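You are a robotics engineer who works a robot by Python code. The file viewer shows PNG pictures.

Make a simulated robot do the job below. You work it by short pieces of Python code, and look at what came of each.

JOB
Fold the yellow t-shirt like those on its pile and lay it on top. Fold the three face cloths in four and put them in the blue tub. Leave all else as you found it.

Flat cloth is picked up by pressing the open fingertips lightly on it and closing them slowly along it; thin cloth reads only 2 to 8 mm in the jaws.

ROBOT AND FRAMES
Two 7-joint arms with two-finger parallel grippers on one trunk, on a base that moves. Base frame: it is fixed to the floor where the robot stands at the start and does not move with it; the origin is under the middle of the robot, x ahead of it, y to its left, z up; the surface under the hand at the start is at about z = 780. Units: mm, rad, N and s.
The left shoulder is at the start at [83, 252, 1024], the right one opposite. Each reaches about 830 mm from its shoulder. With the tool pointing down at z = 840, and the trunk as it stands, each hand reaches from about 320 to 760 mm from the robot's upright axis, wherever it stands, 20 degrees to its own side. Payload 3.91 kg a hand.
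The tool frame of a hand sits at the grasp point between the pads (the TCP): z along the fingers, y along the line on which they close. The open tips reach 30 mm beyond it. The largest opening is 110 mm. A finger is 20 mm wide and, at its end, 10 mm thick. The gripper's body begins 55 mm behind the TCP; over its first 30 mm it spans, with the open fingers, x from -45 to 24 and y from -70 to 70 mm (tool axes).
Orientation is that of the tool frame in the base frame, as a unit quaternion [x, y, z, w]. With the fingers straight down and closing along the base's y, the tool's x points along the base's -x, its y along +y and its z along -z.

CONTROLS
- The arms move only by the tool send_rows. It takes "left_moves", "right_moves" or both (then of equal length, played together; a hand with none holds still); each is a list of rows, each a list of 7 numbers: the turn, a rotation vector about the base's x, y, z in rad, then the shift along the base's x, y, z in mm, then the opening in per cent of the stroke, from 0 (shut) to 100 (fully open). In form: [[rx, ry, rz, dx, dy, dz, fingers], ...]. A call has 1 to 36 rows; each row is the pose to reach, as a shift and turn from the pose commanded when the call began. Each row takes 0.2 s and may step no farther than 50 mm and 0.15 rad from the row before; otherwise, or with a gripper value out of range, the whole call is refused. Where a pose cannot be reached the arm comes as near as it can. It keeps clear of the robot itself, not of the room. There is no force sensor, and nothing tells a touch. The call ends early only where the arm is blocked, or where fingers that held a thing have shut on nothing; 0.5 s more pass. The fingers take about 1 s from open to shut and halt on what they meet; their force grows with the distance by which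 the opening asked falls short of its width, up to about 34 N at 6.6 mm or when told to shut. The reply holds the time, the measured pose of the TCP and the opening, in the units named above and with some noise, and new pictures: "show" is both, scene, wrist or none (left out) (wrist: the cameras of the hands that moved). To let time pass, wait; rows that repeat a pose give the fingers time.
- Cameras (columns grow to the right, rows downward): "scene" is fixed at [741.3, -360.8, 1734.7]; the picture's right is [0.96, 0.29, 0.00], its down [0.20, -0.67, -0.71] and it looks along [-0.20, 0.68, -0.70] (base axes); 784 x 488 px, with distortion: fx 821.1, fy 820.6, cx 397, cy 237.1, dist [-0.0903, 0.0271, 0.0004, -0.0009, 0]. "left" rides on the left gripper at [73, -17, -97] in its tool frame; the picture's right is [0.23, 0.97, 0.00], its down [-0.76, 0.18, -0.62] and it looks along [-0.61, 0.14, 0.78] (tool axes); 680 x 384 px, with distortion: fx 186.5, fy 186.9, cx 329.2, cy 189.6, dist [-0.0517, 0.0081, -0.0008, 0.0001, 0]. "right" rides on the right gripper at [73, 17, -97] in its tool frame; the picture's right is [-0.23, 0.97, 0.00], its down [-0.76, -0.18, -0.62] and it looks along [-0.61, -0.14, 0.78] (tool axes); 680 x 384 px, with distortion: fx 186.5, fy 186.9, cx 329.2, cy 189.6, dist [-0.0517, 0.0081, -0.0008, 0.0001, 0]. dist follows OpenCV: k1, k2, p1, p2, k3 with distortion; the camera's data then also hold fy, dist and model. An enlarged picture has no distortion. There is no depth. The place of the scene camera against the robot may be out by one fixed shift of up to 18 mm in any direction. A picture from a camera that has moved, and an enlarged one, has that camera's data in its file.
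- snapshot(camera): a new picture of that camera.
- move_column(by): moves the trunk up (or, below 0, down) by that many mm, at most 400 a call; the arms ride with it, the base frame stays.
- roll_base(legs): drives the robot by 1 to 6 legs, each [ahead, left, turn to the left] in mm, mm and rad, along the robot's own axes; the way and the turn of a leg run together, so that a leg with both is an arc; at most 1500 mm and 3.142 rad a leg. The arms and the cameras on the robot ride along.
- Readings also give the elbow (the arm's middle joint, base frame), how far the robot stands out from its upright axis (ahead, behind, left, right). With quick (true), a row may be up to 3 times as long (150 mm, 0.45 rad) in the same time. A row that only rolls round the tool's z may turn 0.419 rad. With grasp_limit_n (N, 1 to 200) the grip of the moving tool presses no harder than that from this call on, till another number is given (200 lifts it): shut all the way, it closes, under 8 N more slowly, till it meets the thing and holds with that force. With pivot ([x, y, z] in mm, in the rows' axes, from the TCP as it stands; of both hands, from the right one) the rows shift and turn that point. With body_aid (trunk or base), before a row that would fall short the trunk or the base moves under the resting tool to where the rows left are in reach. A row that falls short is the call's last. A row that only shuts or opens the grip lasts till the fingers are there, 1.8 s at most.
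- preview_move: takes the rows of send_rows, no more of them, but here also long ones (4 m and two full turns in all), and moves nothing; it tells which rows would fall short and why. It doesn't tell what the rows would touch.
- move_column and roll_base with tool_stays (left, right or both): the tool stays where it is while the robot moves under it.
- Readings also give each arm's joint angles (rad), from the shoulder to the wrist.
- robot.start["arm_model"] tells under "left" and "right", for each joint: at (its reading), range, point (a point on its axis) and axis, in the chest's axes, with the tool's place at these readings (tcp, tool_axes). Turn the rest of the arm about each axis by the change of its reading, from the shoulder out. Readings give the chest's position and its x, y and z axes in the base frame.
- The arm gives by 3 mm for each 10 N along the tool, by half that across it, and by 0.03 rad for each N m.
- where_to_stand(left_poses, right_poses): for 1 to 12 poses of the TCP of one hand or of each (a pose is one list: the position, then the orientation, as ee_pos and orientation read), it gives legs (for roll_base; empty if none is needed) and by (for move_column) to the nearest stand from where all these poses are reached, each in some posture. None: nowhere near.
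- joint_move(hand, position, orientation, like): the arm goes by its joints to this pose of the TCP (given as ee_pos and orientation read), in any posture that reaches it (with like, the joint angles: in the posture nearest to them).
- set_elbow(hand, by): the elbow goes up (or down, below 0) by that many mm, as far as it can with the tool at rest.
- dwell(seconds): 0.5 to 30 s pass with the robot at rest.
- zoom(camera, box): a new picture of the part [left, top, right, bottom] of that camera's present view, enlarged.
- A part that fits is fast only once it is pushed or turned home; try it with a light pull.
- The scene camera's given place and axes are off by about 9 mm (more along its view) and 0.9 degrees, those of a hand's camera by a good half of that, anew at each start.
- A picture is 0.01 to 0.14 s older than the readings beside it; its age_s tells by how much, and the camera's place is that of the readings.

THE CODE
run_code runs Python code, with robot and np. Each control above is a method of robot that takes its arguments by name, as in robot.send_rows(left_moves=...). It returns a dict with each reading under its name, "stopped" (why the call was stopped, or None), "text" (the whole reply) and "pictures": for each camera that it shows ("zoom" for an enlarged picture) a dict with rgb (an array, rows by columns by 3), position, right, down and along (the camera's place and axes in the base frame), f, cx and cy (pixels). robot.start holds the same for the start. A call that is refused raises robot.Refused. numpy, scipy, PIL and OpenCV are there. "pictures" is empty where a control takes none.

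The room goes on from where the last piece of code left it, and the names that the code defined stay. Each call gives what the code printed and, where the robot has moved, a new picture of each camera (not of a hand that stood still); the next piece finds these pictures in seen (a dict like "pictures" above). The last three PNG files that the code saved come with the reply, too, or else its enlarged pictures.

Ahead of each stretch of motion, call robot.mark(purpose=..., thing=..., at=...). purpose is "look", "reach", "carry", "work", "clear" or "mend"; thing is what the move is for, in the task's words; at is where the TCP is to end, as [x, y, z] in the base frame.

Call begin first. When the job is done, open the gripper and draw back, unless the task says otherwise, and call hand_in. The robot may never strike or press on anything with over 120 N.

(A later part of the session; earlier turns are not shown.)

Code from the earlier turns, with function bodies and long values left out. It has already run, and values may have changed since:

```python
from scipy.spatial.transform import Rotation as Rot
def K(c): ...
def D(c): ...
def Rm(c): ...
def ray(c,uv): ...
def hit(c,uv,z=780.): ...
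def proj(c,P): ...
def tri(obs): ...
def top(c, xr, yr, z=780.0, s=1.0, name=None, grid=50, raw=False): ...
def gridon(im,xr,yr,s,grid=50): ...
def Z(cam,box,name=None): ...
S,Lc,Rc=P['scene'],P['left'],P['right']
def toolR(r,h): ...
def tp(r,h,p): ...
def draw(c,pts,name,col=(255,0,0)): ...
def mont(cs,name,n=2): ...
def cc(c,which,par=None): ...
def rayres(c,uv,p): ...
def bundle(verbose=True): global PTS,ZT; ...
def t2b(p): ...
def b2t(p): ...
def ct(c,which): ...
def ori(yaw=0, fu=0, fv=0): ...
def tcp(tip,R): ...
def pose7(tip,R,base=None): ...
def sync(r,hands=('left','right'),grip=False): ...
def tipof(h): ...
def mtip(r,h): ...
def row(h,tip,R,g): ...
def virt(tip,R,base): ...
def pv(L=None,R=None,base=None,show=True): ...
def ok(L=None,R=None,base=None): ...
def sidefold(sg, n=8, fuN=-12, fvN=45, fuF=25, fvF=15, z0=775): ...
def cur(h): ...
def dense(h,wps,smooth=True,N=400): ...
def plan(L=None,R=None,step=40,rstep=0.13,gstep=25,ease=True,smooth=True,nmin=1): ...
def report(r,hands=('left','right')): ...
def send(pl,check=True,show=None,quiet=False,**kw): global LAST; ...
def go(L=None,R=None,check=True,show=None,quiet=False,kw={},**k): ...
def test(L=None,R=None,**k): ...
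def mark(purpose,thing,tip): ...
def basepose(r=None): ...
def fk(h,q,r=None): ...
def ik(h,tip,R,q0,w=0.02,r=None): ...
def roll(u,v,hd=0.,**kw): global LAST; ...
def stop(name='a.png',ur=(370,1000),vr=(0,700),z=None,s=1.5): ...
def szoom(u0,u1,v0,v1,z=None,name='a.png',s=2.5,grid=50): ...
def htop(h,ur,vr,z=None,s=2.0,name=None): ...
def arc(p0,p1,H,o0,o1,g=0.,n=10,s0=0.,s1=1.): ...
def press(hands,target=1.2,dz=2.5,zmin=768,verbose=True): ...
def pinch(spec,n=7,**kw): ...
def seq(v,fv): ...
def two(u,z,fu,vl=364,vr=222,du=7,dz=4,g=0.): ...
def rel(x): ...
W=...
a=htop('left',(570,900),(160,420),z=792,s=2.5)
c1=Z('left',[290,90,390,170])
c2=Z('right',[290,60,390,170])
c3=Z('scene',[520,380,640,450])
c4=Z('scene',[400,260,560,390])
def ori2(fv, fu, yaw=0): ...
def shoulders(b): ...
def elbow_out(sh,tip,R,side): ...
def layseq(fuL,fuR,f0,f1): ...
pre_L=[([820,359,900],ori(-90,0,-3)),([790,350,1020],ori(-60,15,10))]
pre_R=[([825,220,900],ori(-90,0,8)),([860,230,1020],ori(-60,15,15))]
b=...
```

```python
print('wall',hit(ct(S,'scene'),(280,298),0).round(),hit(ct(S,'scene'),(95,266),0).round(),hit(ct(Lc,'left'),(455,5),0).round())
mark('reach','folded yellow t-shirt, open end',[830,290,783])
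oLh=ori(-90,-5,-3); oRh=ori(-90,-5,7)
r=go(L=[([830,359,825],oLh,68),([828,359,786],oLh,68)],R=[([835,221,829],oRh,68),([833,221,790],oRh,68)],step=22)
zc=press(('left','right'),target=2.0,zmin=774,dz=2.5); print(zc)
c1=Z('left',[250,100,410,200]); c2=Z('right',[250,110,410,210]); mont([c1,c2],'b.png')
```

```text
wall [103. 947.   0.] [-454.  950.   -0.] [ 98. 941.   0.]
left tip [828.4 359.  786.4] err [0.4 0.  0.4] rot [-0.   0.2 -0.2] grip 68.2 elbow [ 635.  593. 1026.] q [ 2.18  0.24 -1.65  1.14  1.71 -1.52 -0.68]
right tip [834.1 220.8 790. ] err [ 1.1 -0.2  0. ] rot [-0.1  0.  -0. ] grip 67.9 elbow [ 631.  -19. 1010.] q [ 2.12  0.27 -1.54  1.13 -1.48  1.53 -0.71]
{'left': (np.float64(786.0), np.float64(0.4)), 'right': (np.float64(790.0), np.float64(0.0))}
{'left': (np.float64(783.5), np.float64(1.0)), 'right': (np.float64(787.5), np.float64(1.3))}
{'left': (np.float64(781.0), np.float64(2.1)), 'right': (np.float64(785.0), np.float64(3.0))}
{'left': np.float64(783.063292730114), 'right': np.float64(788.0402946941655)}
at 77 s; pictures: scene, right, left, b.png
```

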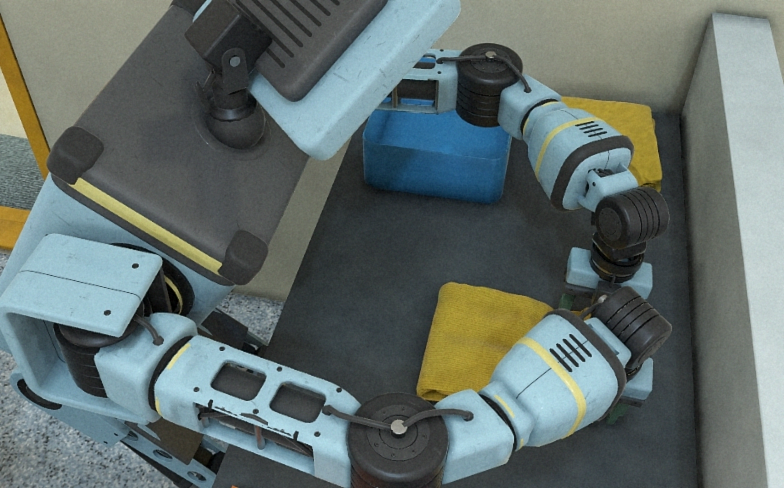

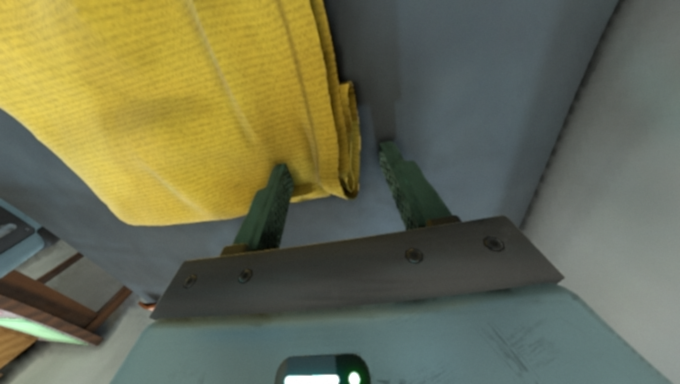

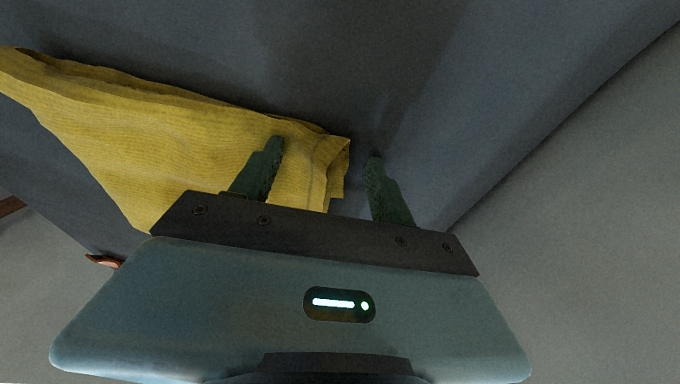

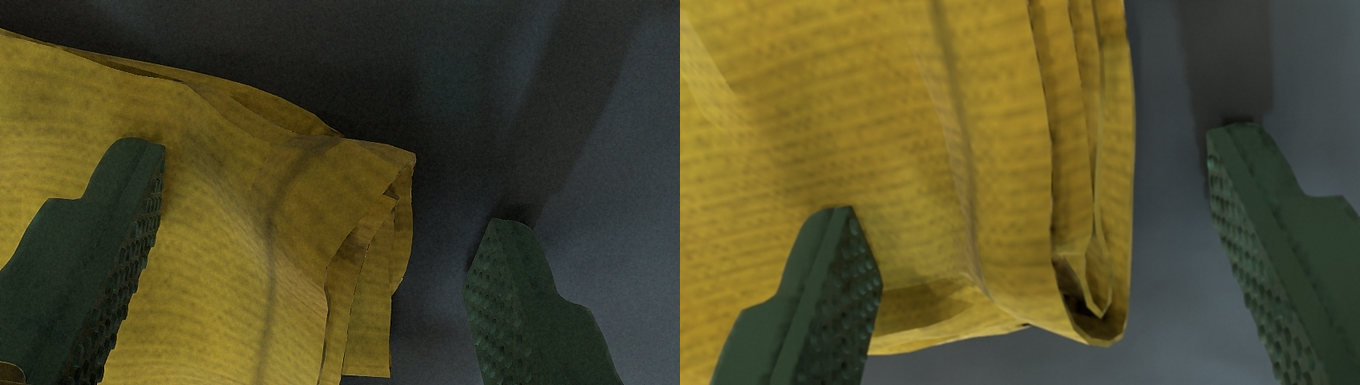

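```python
mark('work','folded yellow t-shirt, pinch the open end',[800,290,783])
r=pinch({'left':(780.3,[-27,0,-1.5]),'right':(785.0,[-27,0,-1.5])},n=9)
c1=Z('left',[230,80,410,200]); c2=Z('right',[230,60,410,210]); mont([c1,c2],'b.png')
```

```text
left tip [802.8 358.6 784.3] err [ 1.8 -0.4  5.5] rot [ 0.  -0.4 -0.2] grip 7.2 elbow [ 632.  612. 1024.] q [ 2.17  0.3  -1.65  1.3   1.69 -1.5  -0.58]
right tip [807.4 221.  789.8] err [ 1.4 -0.   6.3] rot [-0.  -0.  -0.2] grip 6.8 elbow [ 627.  -41. 1009.] q [ 2.12  0.33 -1.54  1.3  -1.48  1.52 -0.61]
at 84 s; pictures: scene, right, left, b.png
```

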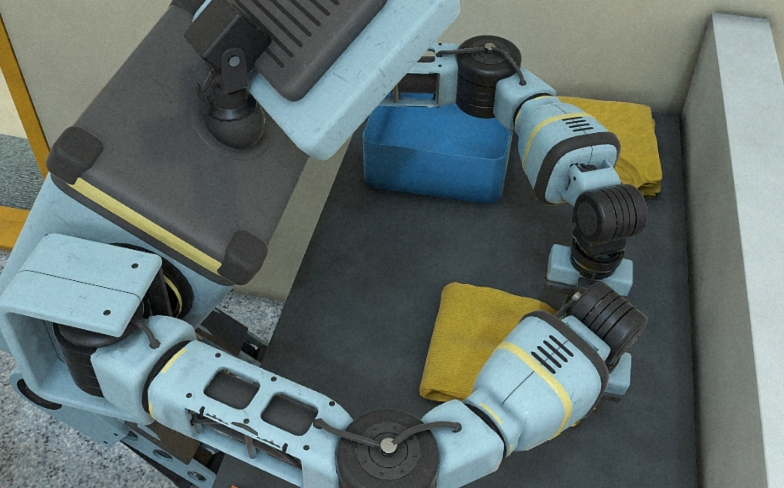

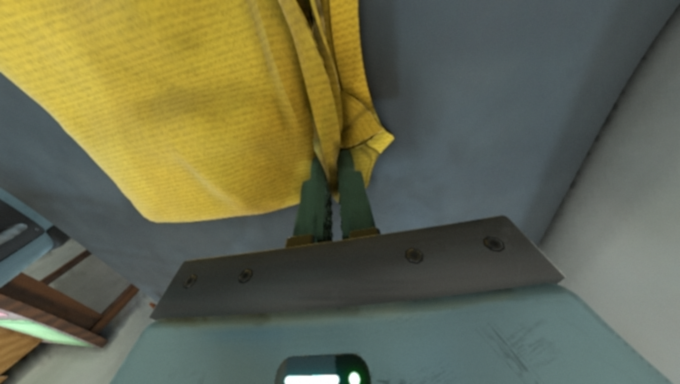

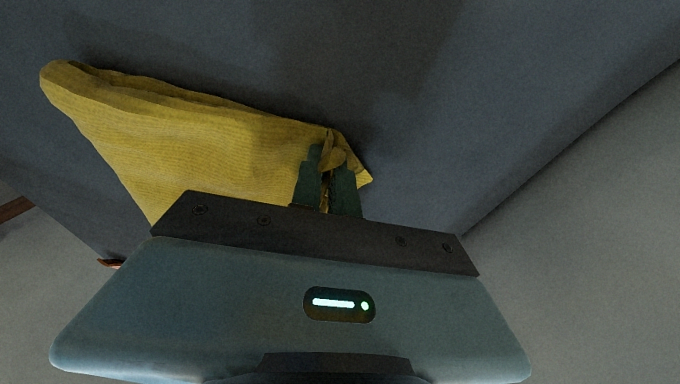

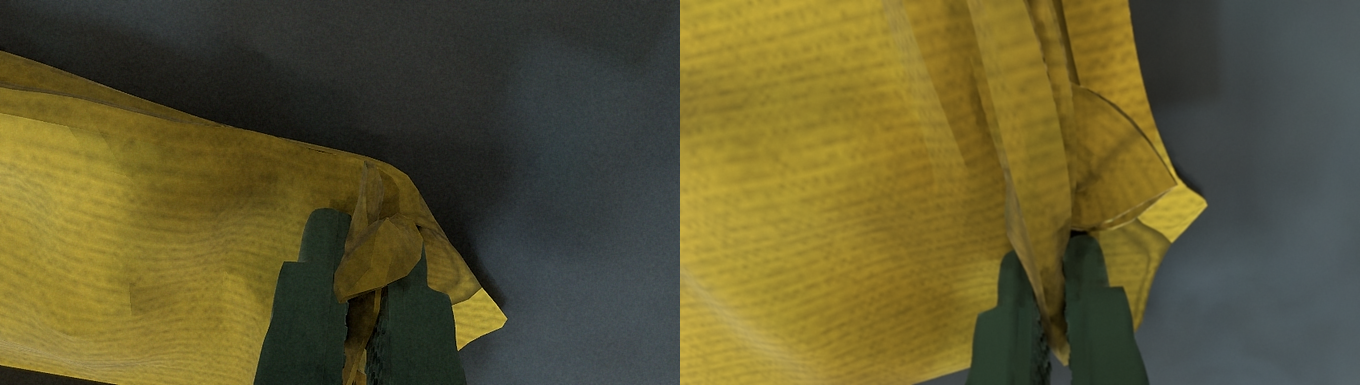

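```python
print(hit(ct(c1,'left'),(505,320),780),hit(ct(c2,'right'),(528,205),785))
mark('carry','folded yellow t-shirt',[800,290,820])
r=go(L=[([800,359,818],oLh,0)],R=[([805,221,823],oRh,0)],step=15)
c1=Z('left',[230,60,430,200]); c2=Z('right',[230,60,430,210]); c3=Z('scene',[480,370,640,450]); mont([c1,c2,c3],'b.png')
```

```text
[846.45838124 347.75667362 780.        ] [852.91844693 231.02669938 785.        ]
left tip [800.7 359.2 818.6] err [0.7 0.2 0.6] rot [ 0.1 -0.1 -0.2] grip 6.5 elbow [ 631.  614. 1044.] q [ 2.23  0.3  -1.64  1.31  1.74 -1.55 -0.57]
right tip [805.6 221.2 822.7] err [ 0.6  0.2 -0.3] rot [-0.1  0.  -0.2] grip 6.4 elbow [ 627.  -41. 1025.] q [ 2.16  0.34 -1.51  1.31 -1.45  1.57 -0.59]
at 85 s; pictures: scene, right, left, b.png
```

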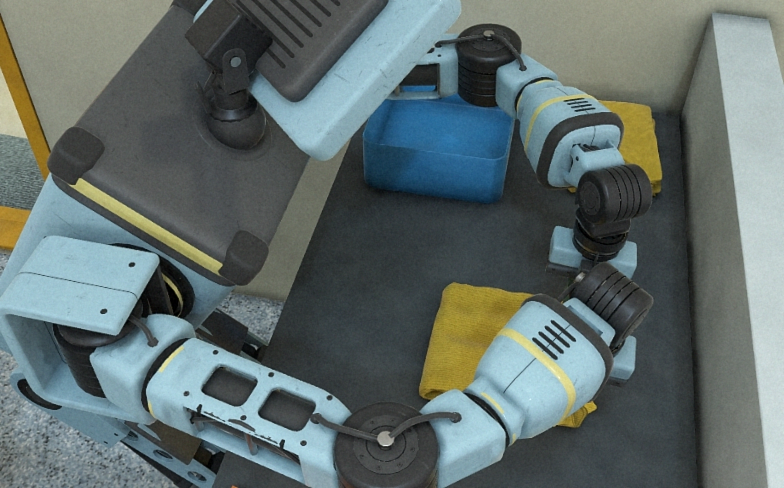

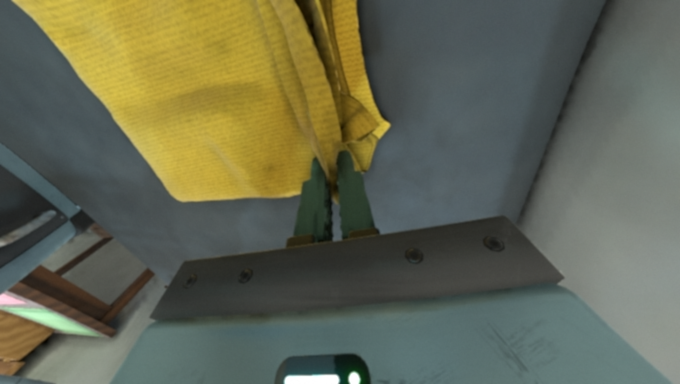

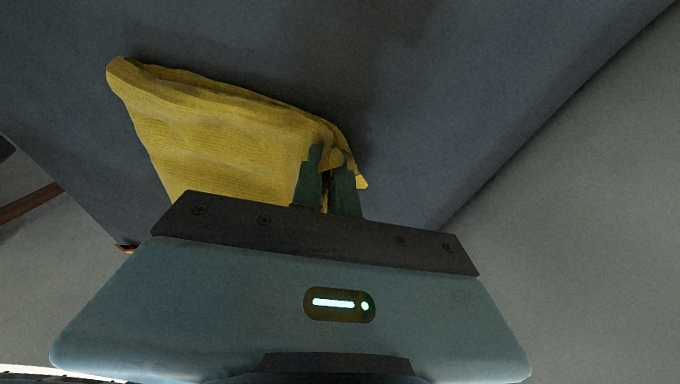

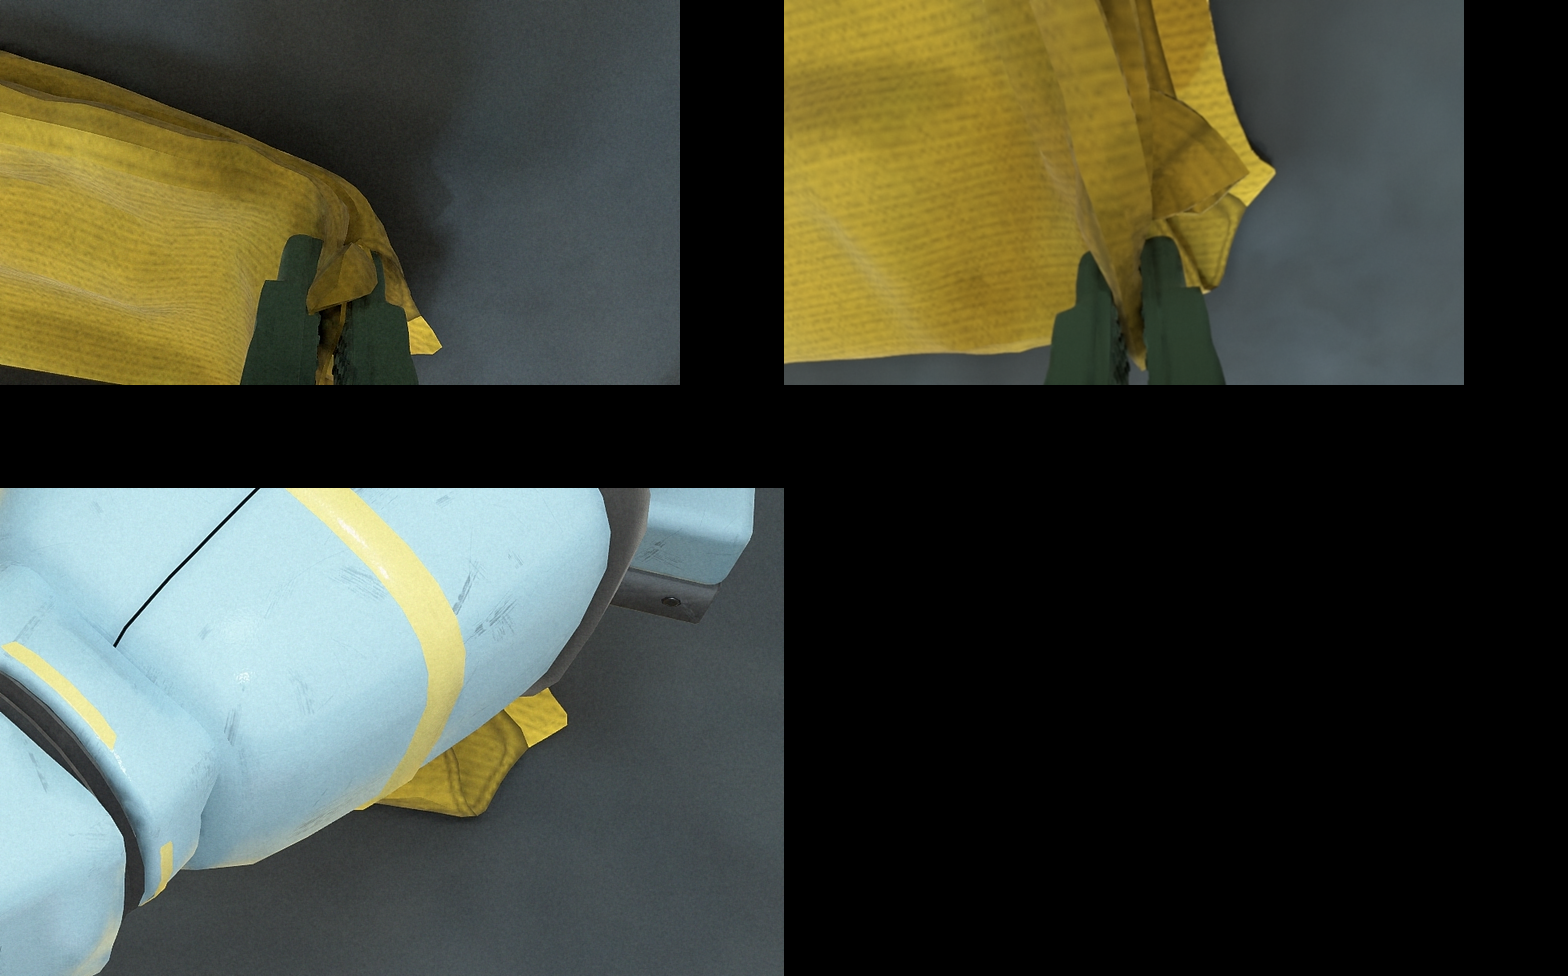

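```python
mark('mend','folded yellow t-shirt, lay the hem back',[830,290,830])
def two(u,z,fu,vl=359,vr=221,du=5,dz=4,g=0.): return ([u,vl,z],ori(-90,fu,-3),g),([u+du,vr,z+dz],ori(-90,fu,7),g)
W=[two(788,812,-18),two(786,806,-26),two(787,809,-26,g=22),two(812,813,-17,g=30),two(838,822,-8,g=40),two(830,838,-6,g=68)]
r=go(L=[w[0] for w in W],R=[w[1] for w in W],step=20,gstep=12)
a=htop('left',(570,900),(160,420),z=792,s=2.5); b=htop('right',(570,900),(160,420),z=797,s=2.5); mont([a,b],'a.png')
c1=Z('left',[250,80,410,190]); c2=Z('right',[250,50,410,190]); c3=Z('scene',[520,380,640,450]); mont([c1,c2,c3],'b.png')
```

```text
left tip [830.7 358.9 837.7] err [ 0.7 -0.1 -0.3] rot [0.1 0.3 0.2] grip 67.9 elbow [ 634.  587. 1051.] q [ 2.25  0.22 -1.62  1.09  1.77 -1.61 -0.69]
right tip [836.1 220.3 841.8] err [ 1.1 -0.7 -0.2] rot [-0.2 -0.1 -0.2] grip 67.9 elbow [ 632.  -14. 1036.] q [ 2.2   0.25 -1.51  1.09 -1.42  1.62 -0.72]
at 88 s; pictures: scene, right, left, a.png, b.png
```

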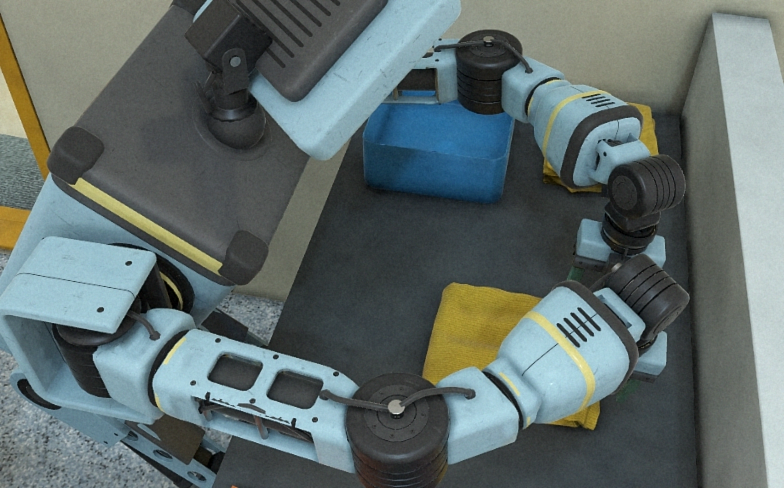

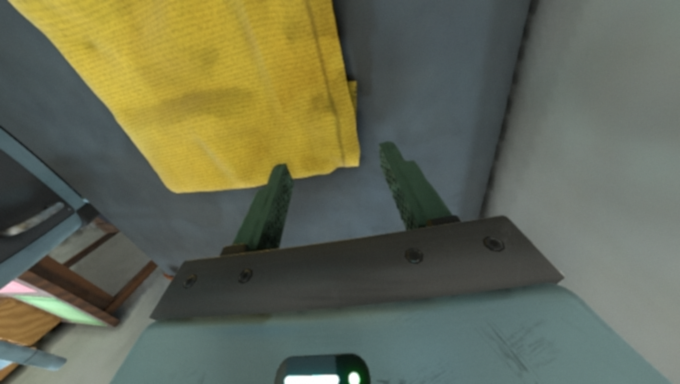

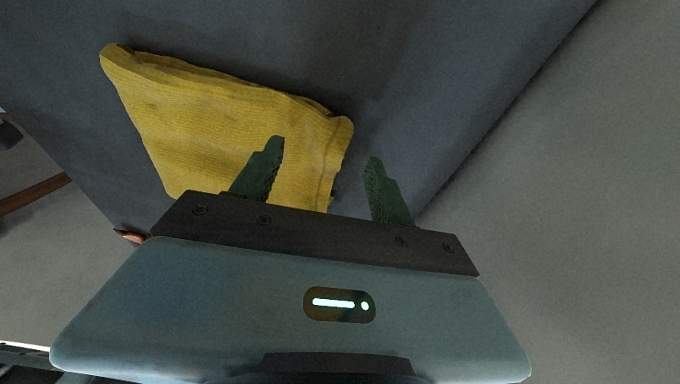

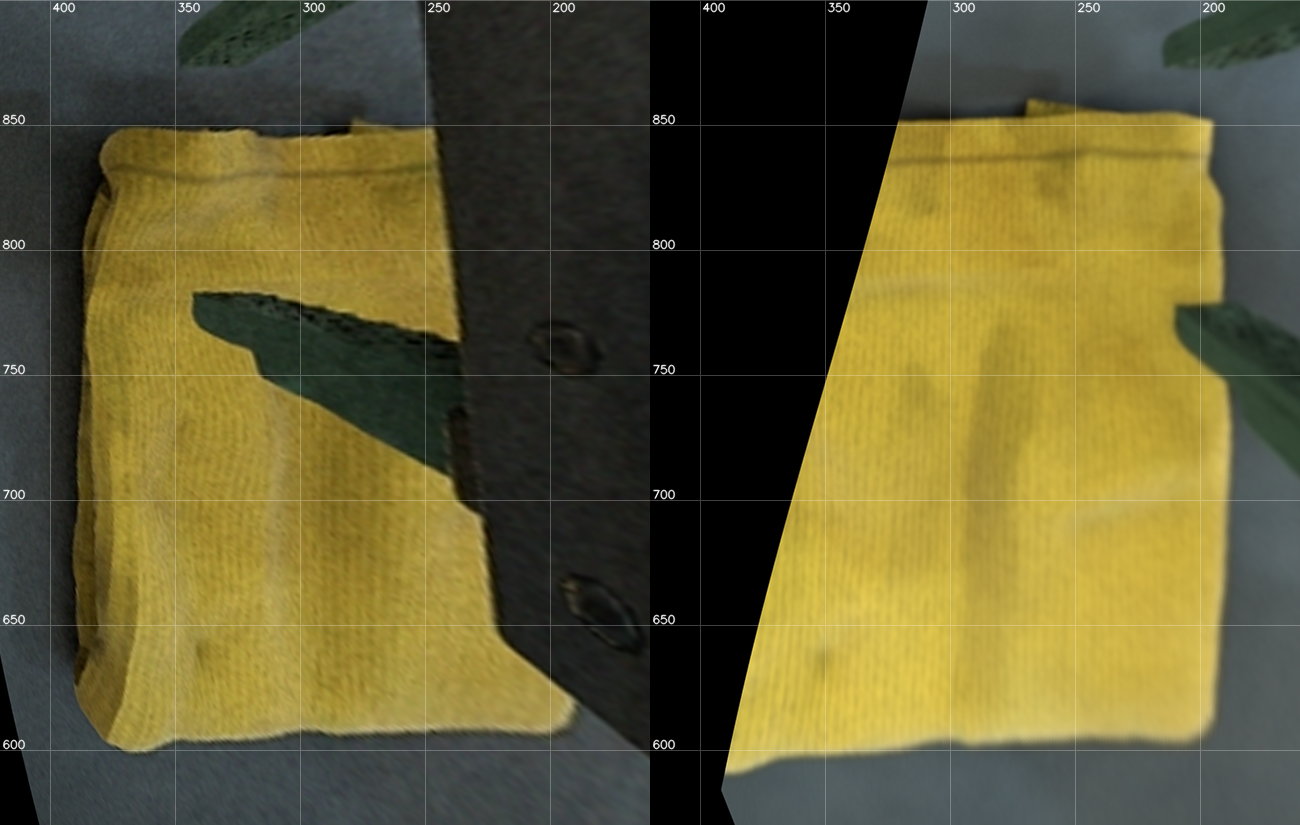

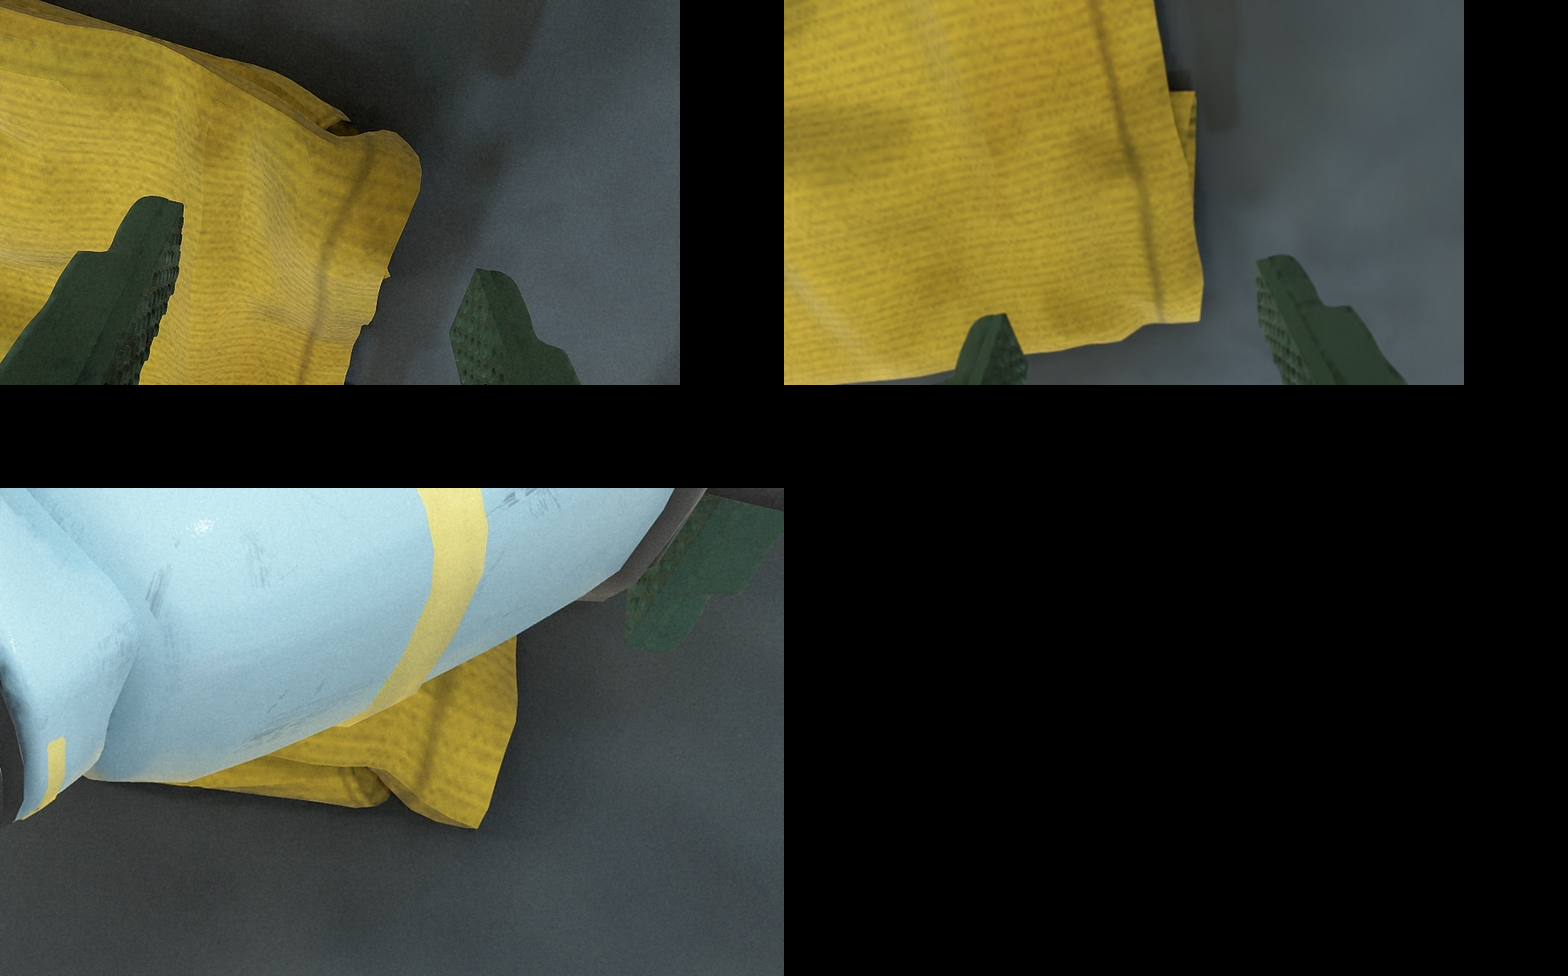

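```python
mark('reach','folded yellow t-shirt, open end',[826,290,783])
r=go(L=[([826,359,785],ori(-90,-7.2,-3),76)],R=[([831,221,790],ori(-90,-7.2,7),76)],step=22)
zc=press(('left','right'),target=2.8,zmin=774,dz=2.0); print(zc)
c1=Z('left',[250,100,410,200]); c2=Z('right',[250,110,410,210]); mont([c1,c2],'b.png')
```

```text
left tip [826.2 358.6 785.5] err [ 0.2 -0.4  0.5] rot [-0.2  0.1  0.1] grip 74.6 elbow [ 635.  588. 1026.] q [ 2.18  0.22 -1.67  1.1   1.76 -1.53 -0.7 ]
right tip [831.8 220.8 790.1] err [ 0.8 -0.2  0.1] rot [-0.2  0.1 -0.3] grip 74.8 elbow [ 633.  -14. 1009.] q [ 2.12  0.25 -1.53  1.09 -1.45  1.57 -0.73]
{'left': (np.float64(785.0), np.float64(0.5)), 'right': (np.float64(790.0), np.float64(0.1))}
{'left': (np.float64(783.0), np.float64(0.5)), 'right': (np.float64(788.0), np.float64(1.8))}
{'left': (np.float64(781.0), np.float64(2.5)), 'right': (np.float64(786.0), np.float64(3.7))}
{'left': (np.float64(779.0), np.float64(4.2)), 'right': (np.float64(786.0), np.float64(3.6))}
{'left': np.float64(783.1699270848654), 'right': np.float64(789.6253321186516)}
at 91 s; pictures: scene, right, left, b.png
```

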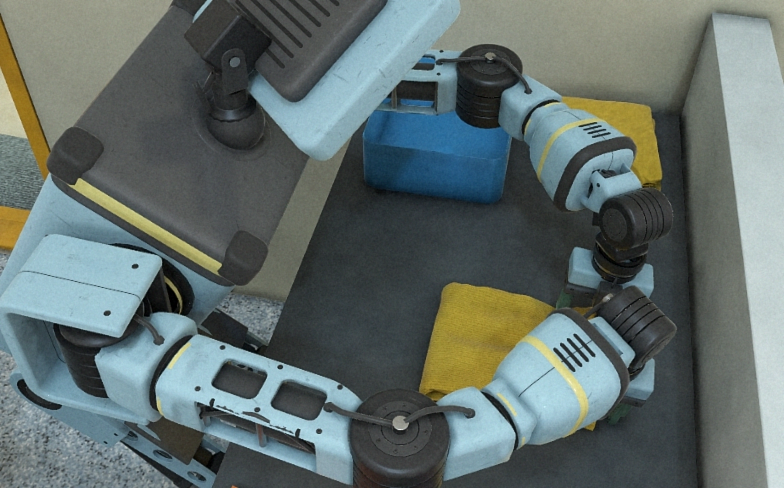

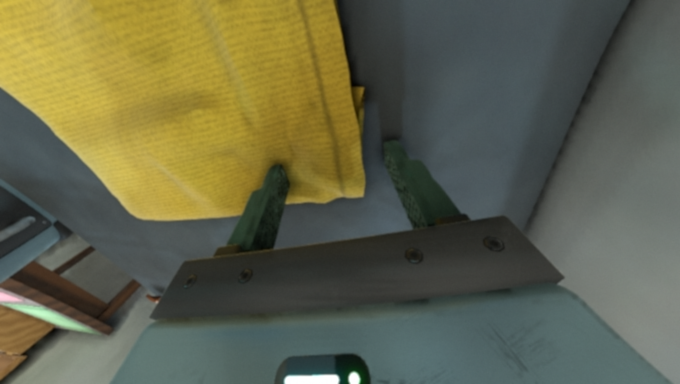

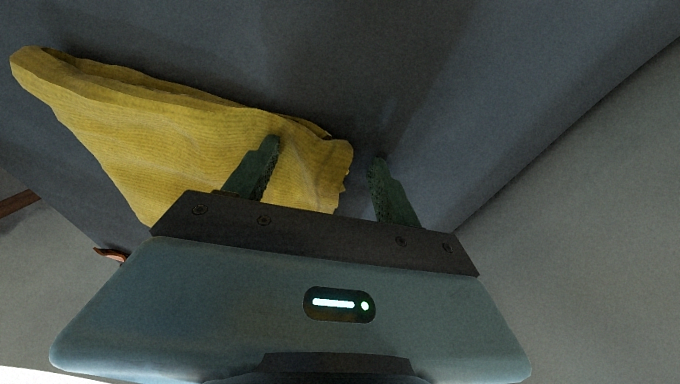

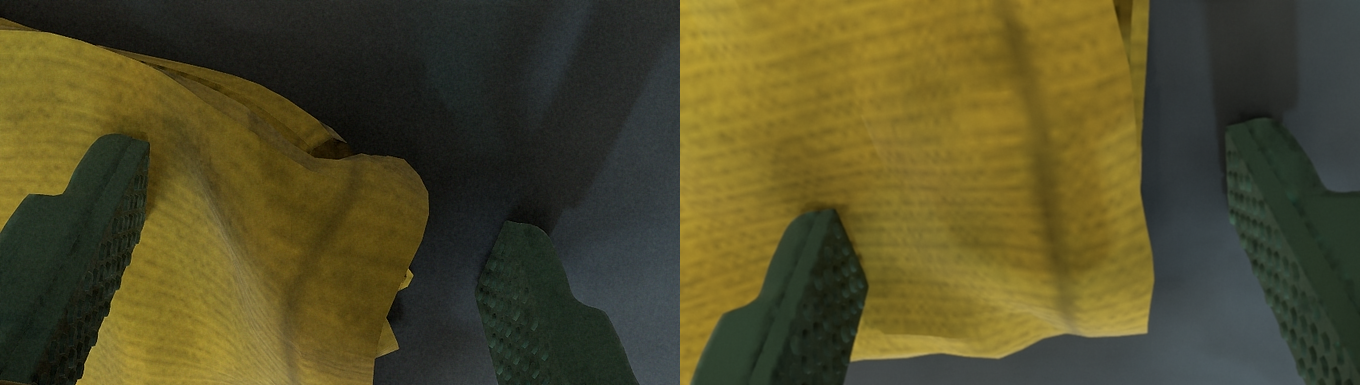

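```python
def scoop(uin,v,ztab,fv,ws):
    w_=[]
    for i in range(len(ws)-1):
        w=max(ws[i+1],11); th=min(np.radians(25),np.arcsin(min(1,10.2/(w+5))))
        w_.append(([uin+w/2*np.cos(th),v,ztab+(w/2+5)*np.sin(th)-2.0],ori(-90,-np.degrees(th),fv),ws[i]))
    return w_
ws=[76,69,62,55,49,43,38,33,28,23,18,13,0,0,0]
mark('work','folded yellow t-shirt, pinch the open end',[796,290,783])
r=send({'left':scoop(789,359,778.1,-3,ws),'right':scoop(794,221,784.4,7,ws)})
c1=Z('left',[230,80,410,200]); c2=Z('right',[230,60,410,210]); c3=Z('scene',[480,370,640,450]); mont([c1,c2,c3],'b.png')
```

```text
left tip [793.8 358.7 784. ] err [-0.2 -0.3  3.5] rot [-0.2  0.2  0.2] grip 8.7 elbow [ 638.  550. 1006.] q [ 2.12  0.11 -1.62  0.83  1.91 -1.78 -0.83]
right tip [799.4 221.2 790.1] err [0.4 0.2 3.2] rot [ 0.1  0.1 -0.2] grip 7.8 elbow [636.  24. 997.] q [ 2.08  0.14 -1.51  0.82 -1.29  1.8  -0.85]
at 99 s; pictures: scene, right, left, b.png
```

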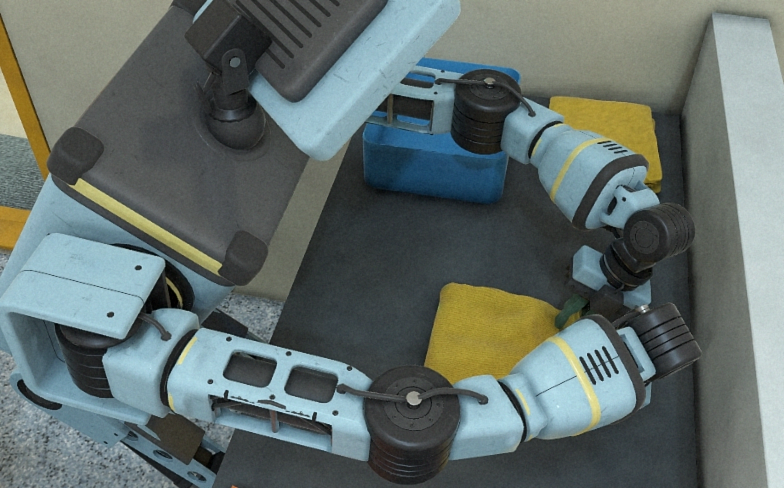

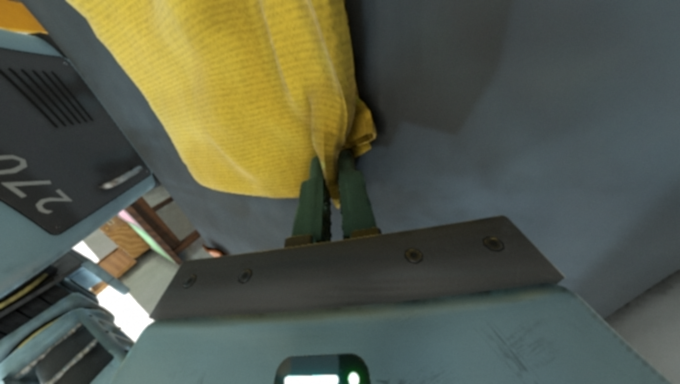

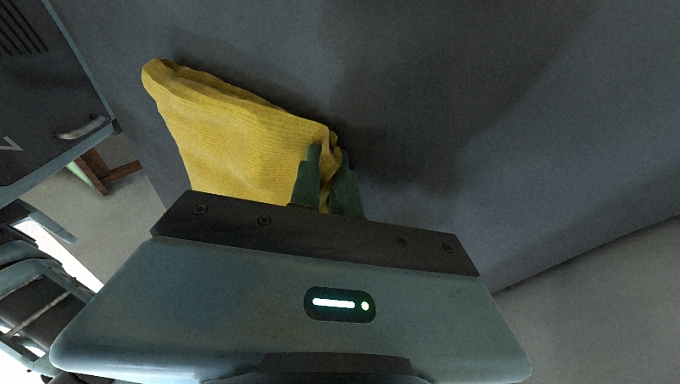

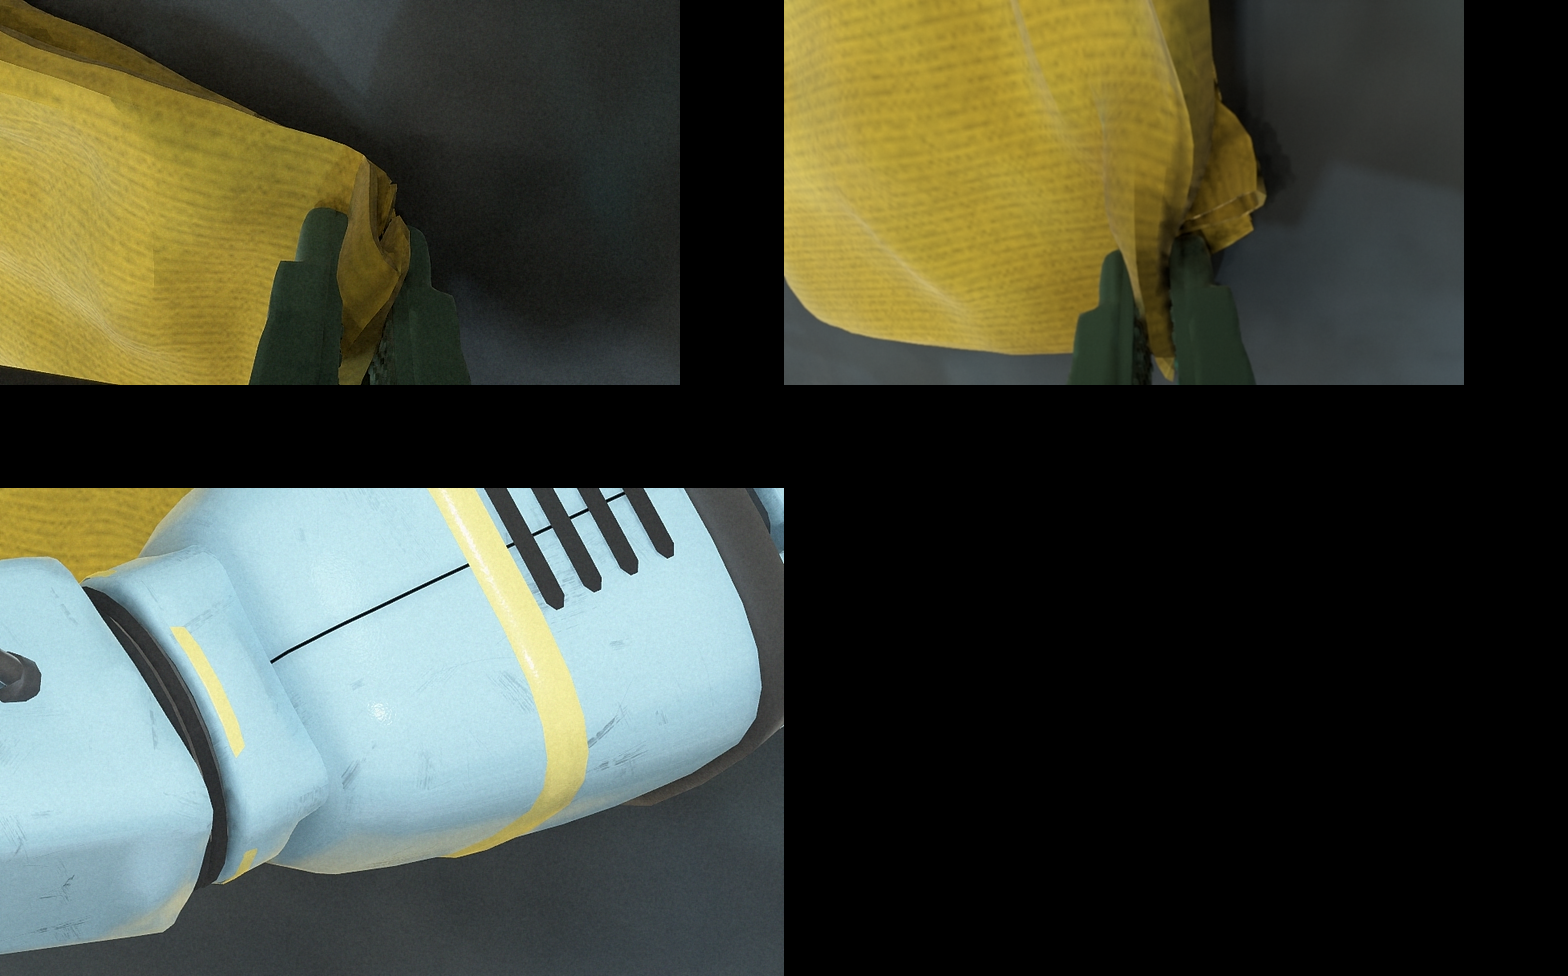

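```python
mark('carry','folded yellow t-shirt',[780,290,860])
W=[two(790,815,-20,dz=6),two(778,860,-12,dz=6)]
r=go(L=[w[0] for w in W],R=[w[1] for w in W],step=16)
c1=Z('left',[170,50,430,220]); c2=Z('right',[200,20,430,220]); c3=Z('scene',[400,260,660,450]); mont([c1,c2,c3],'b.png')
```

```text
left tip [778.8 358.4 860.5] err [ 0.8 -0.6  0.5] rot [-0.2  0.  -0.1] grip 7.9 elbow [ 630.  610. 1058.] q [ 2.27  0.29 -1.58  1.27  1.86 -1.69 -0.57]
right tip [783.9 221.1 866.2] err [0.9 0.1 0.2] rot [-0.   0.1 -0.1] grip 7.5 elbow [ 627.  -36. 1046.] q [ 2.22  0.32 -1.49  1.26 -1.31  1.7  -0.59]
at 101 s; pictures: scene, right, left, b.png
```

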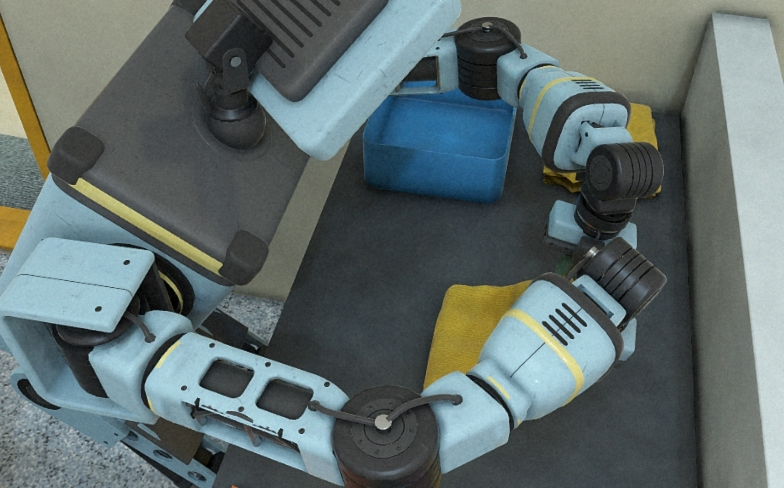

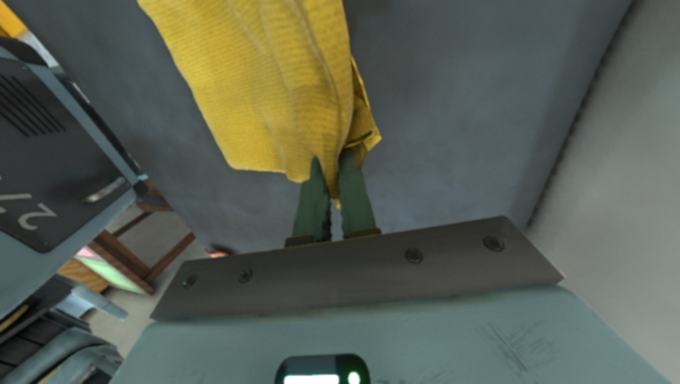

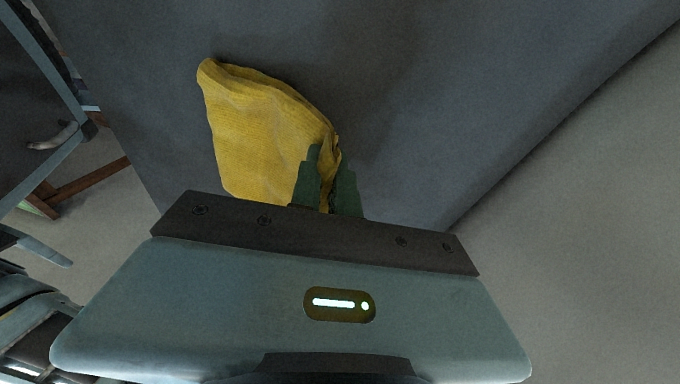

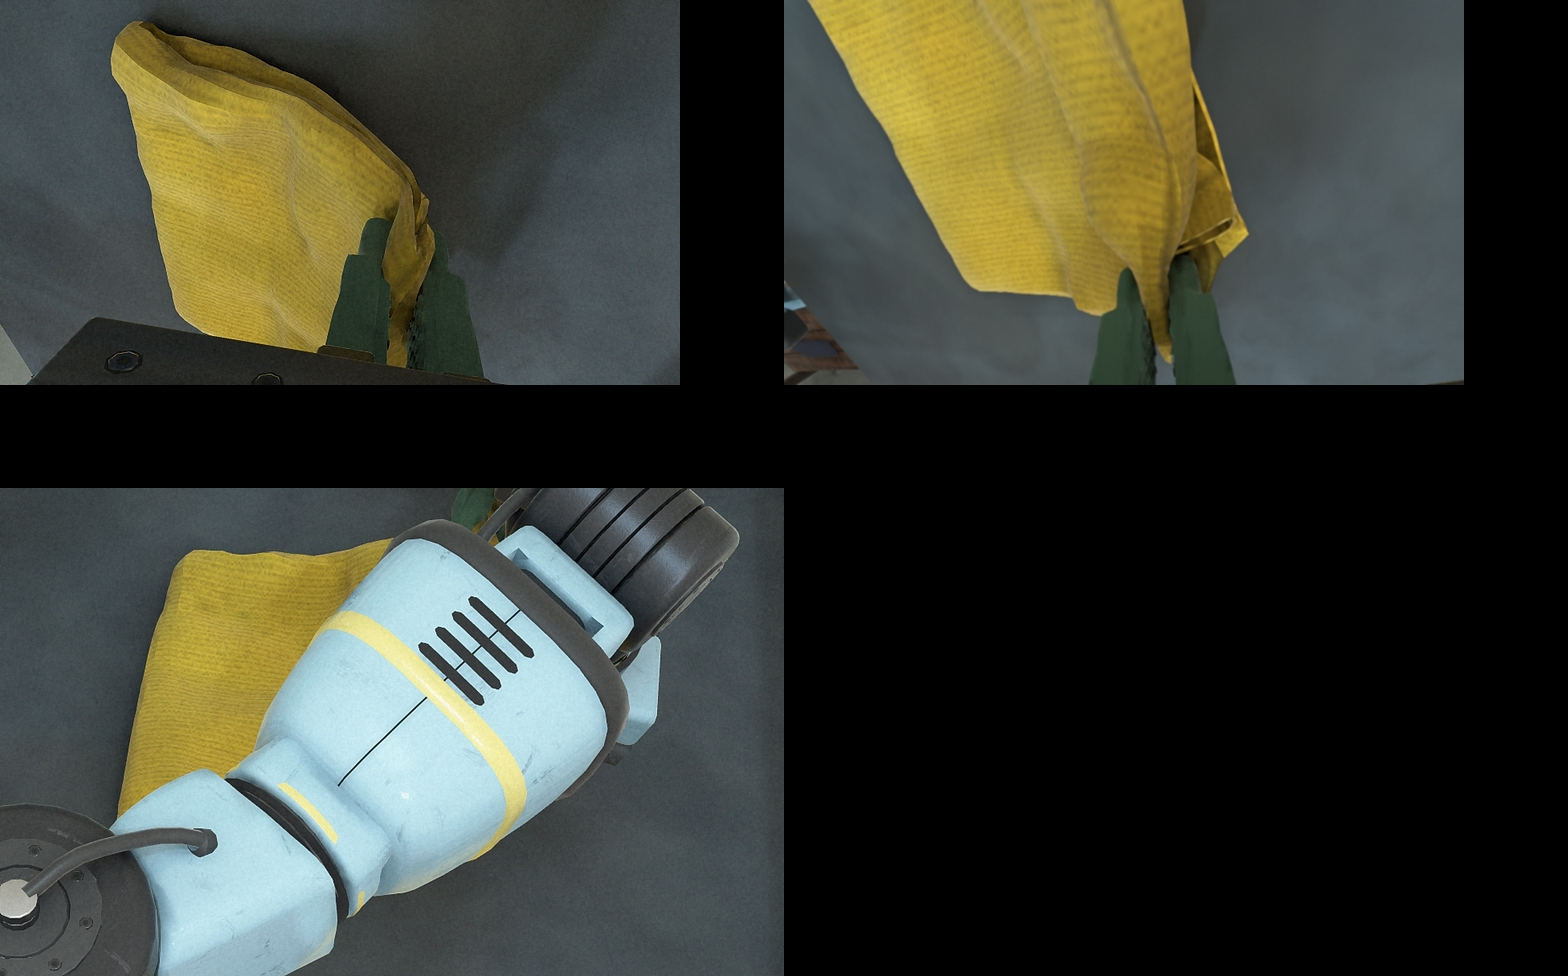

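```python
def pairR(psi,tilt,sp): return (Rot.from_euler('z',psi,degrees=True)*Rot.from_euler('y',-tilt,degrees=True)*Rot.from_euler('x',sp,degrees=True)).as_matrix()@ori(-90)
def pair(u,v,z,psi,tilt,spl=-3,spr=7,half=69,g=0.):
    a=np.radians(psi); l=np.array([-np.sin(a),np.cos(a),0]); f=np.array([np.cos(a),np.sin(a),0]); C=np.array([u,v,z],float)
    return (C+half*l,pairR(psi,tilt,spl),g),(C-half*l+5*f+[0,0,6],pairR(psi,tilt,spr),g)
def gop(W,**k): return go(L=[w[0] for w in W],R=[w[1] for w in W],**k)
def testp(W,**k): return test(L=[w[0] for w in W],R=[w[1] for w in W],**k)
B3=(250,450,0.44)
W=[pair(750,290,930,0,-4),pair(735,290,995,0,4),pair(770,295,1030,18,14,-4,5),pair(830,310,1033,44,28,-6,2),pair(876,325,1032,64.8,38,-7,-1)]
pl=testp(W,step=22,rstep=0.09)
sl,sr=shoulders(B3)
for v,z,t in ((760,1032,38),(850,1005,62),(790,915,48),(715,840,35)):
    l_,r_=pair(836,v,z,90,t,-7,-1); print(elbow_out(sl,l_[0],l_[1],1),elbow_out(sr,r_[0],r_[1],-1))
```

```text
22 rows: every row is in reach
(array([ 519.,  823., 1119.]), 560) (array([ 720.,  396., 1121.]), 627)
(array([ 513.,  863., 1068.]), 532) (array([ 726.,  410., 1071.]), 625)
(array([ 523.,  847., 1044.]), 531) (array([ 748.,  364., 1047.]), 601)
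(array([ 534.,  820., 1021.]), 537) (array([ 761.,  319., 1025.]), 577)
at 101 s; pictures: scene
```

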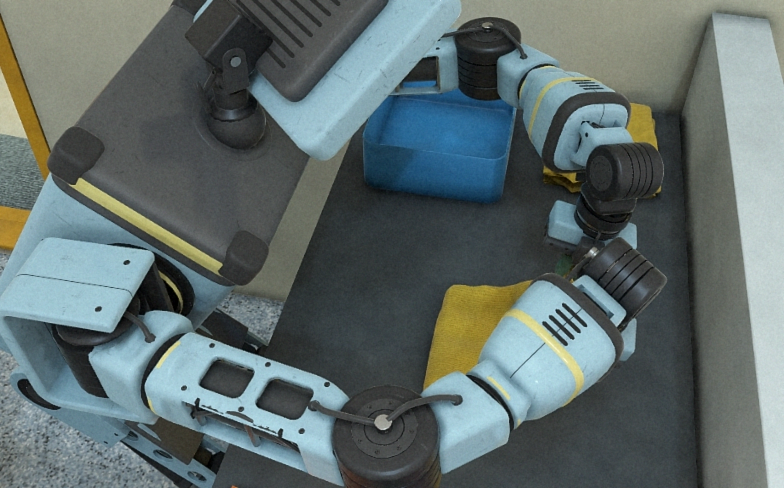

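```python
mark('carry','folded yellow t-shirt to its pile',[836,850,1005])
r=send(pl); print(r['stands out'])
c1=Z('left',[100,0,560,260]); c2=Z('right',[100,0,560,260]); c3=Z('scene',[500,130,784,400]); mont([c1,c2,c3],'b.png')
```

```text
left tip [ 814.3  354.3 1031.3] err [ 0.7 -0.1 -0.7] rot [0.2 0.2 0. ] grip 7.5 elbow [ 592.  518. 1192.] q [ 2.72  0.01 -1.8   1.25  1.56 -1.88  0.6 ]
right tip [ 940.8  300.3 1036.8] err [ 0.2  0.2 -1.2] rot [-0.1  0.  -0.1] grip 7.3 elbow [ 629.   39. 1098.] q [ 2.36  0.09 -1.21  0.7  -1.44  1.37 -2.05]
[740.0, 320.0, 310.0, 330.0]
at 106 s; pictures: scene, right, left, b.png
```

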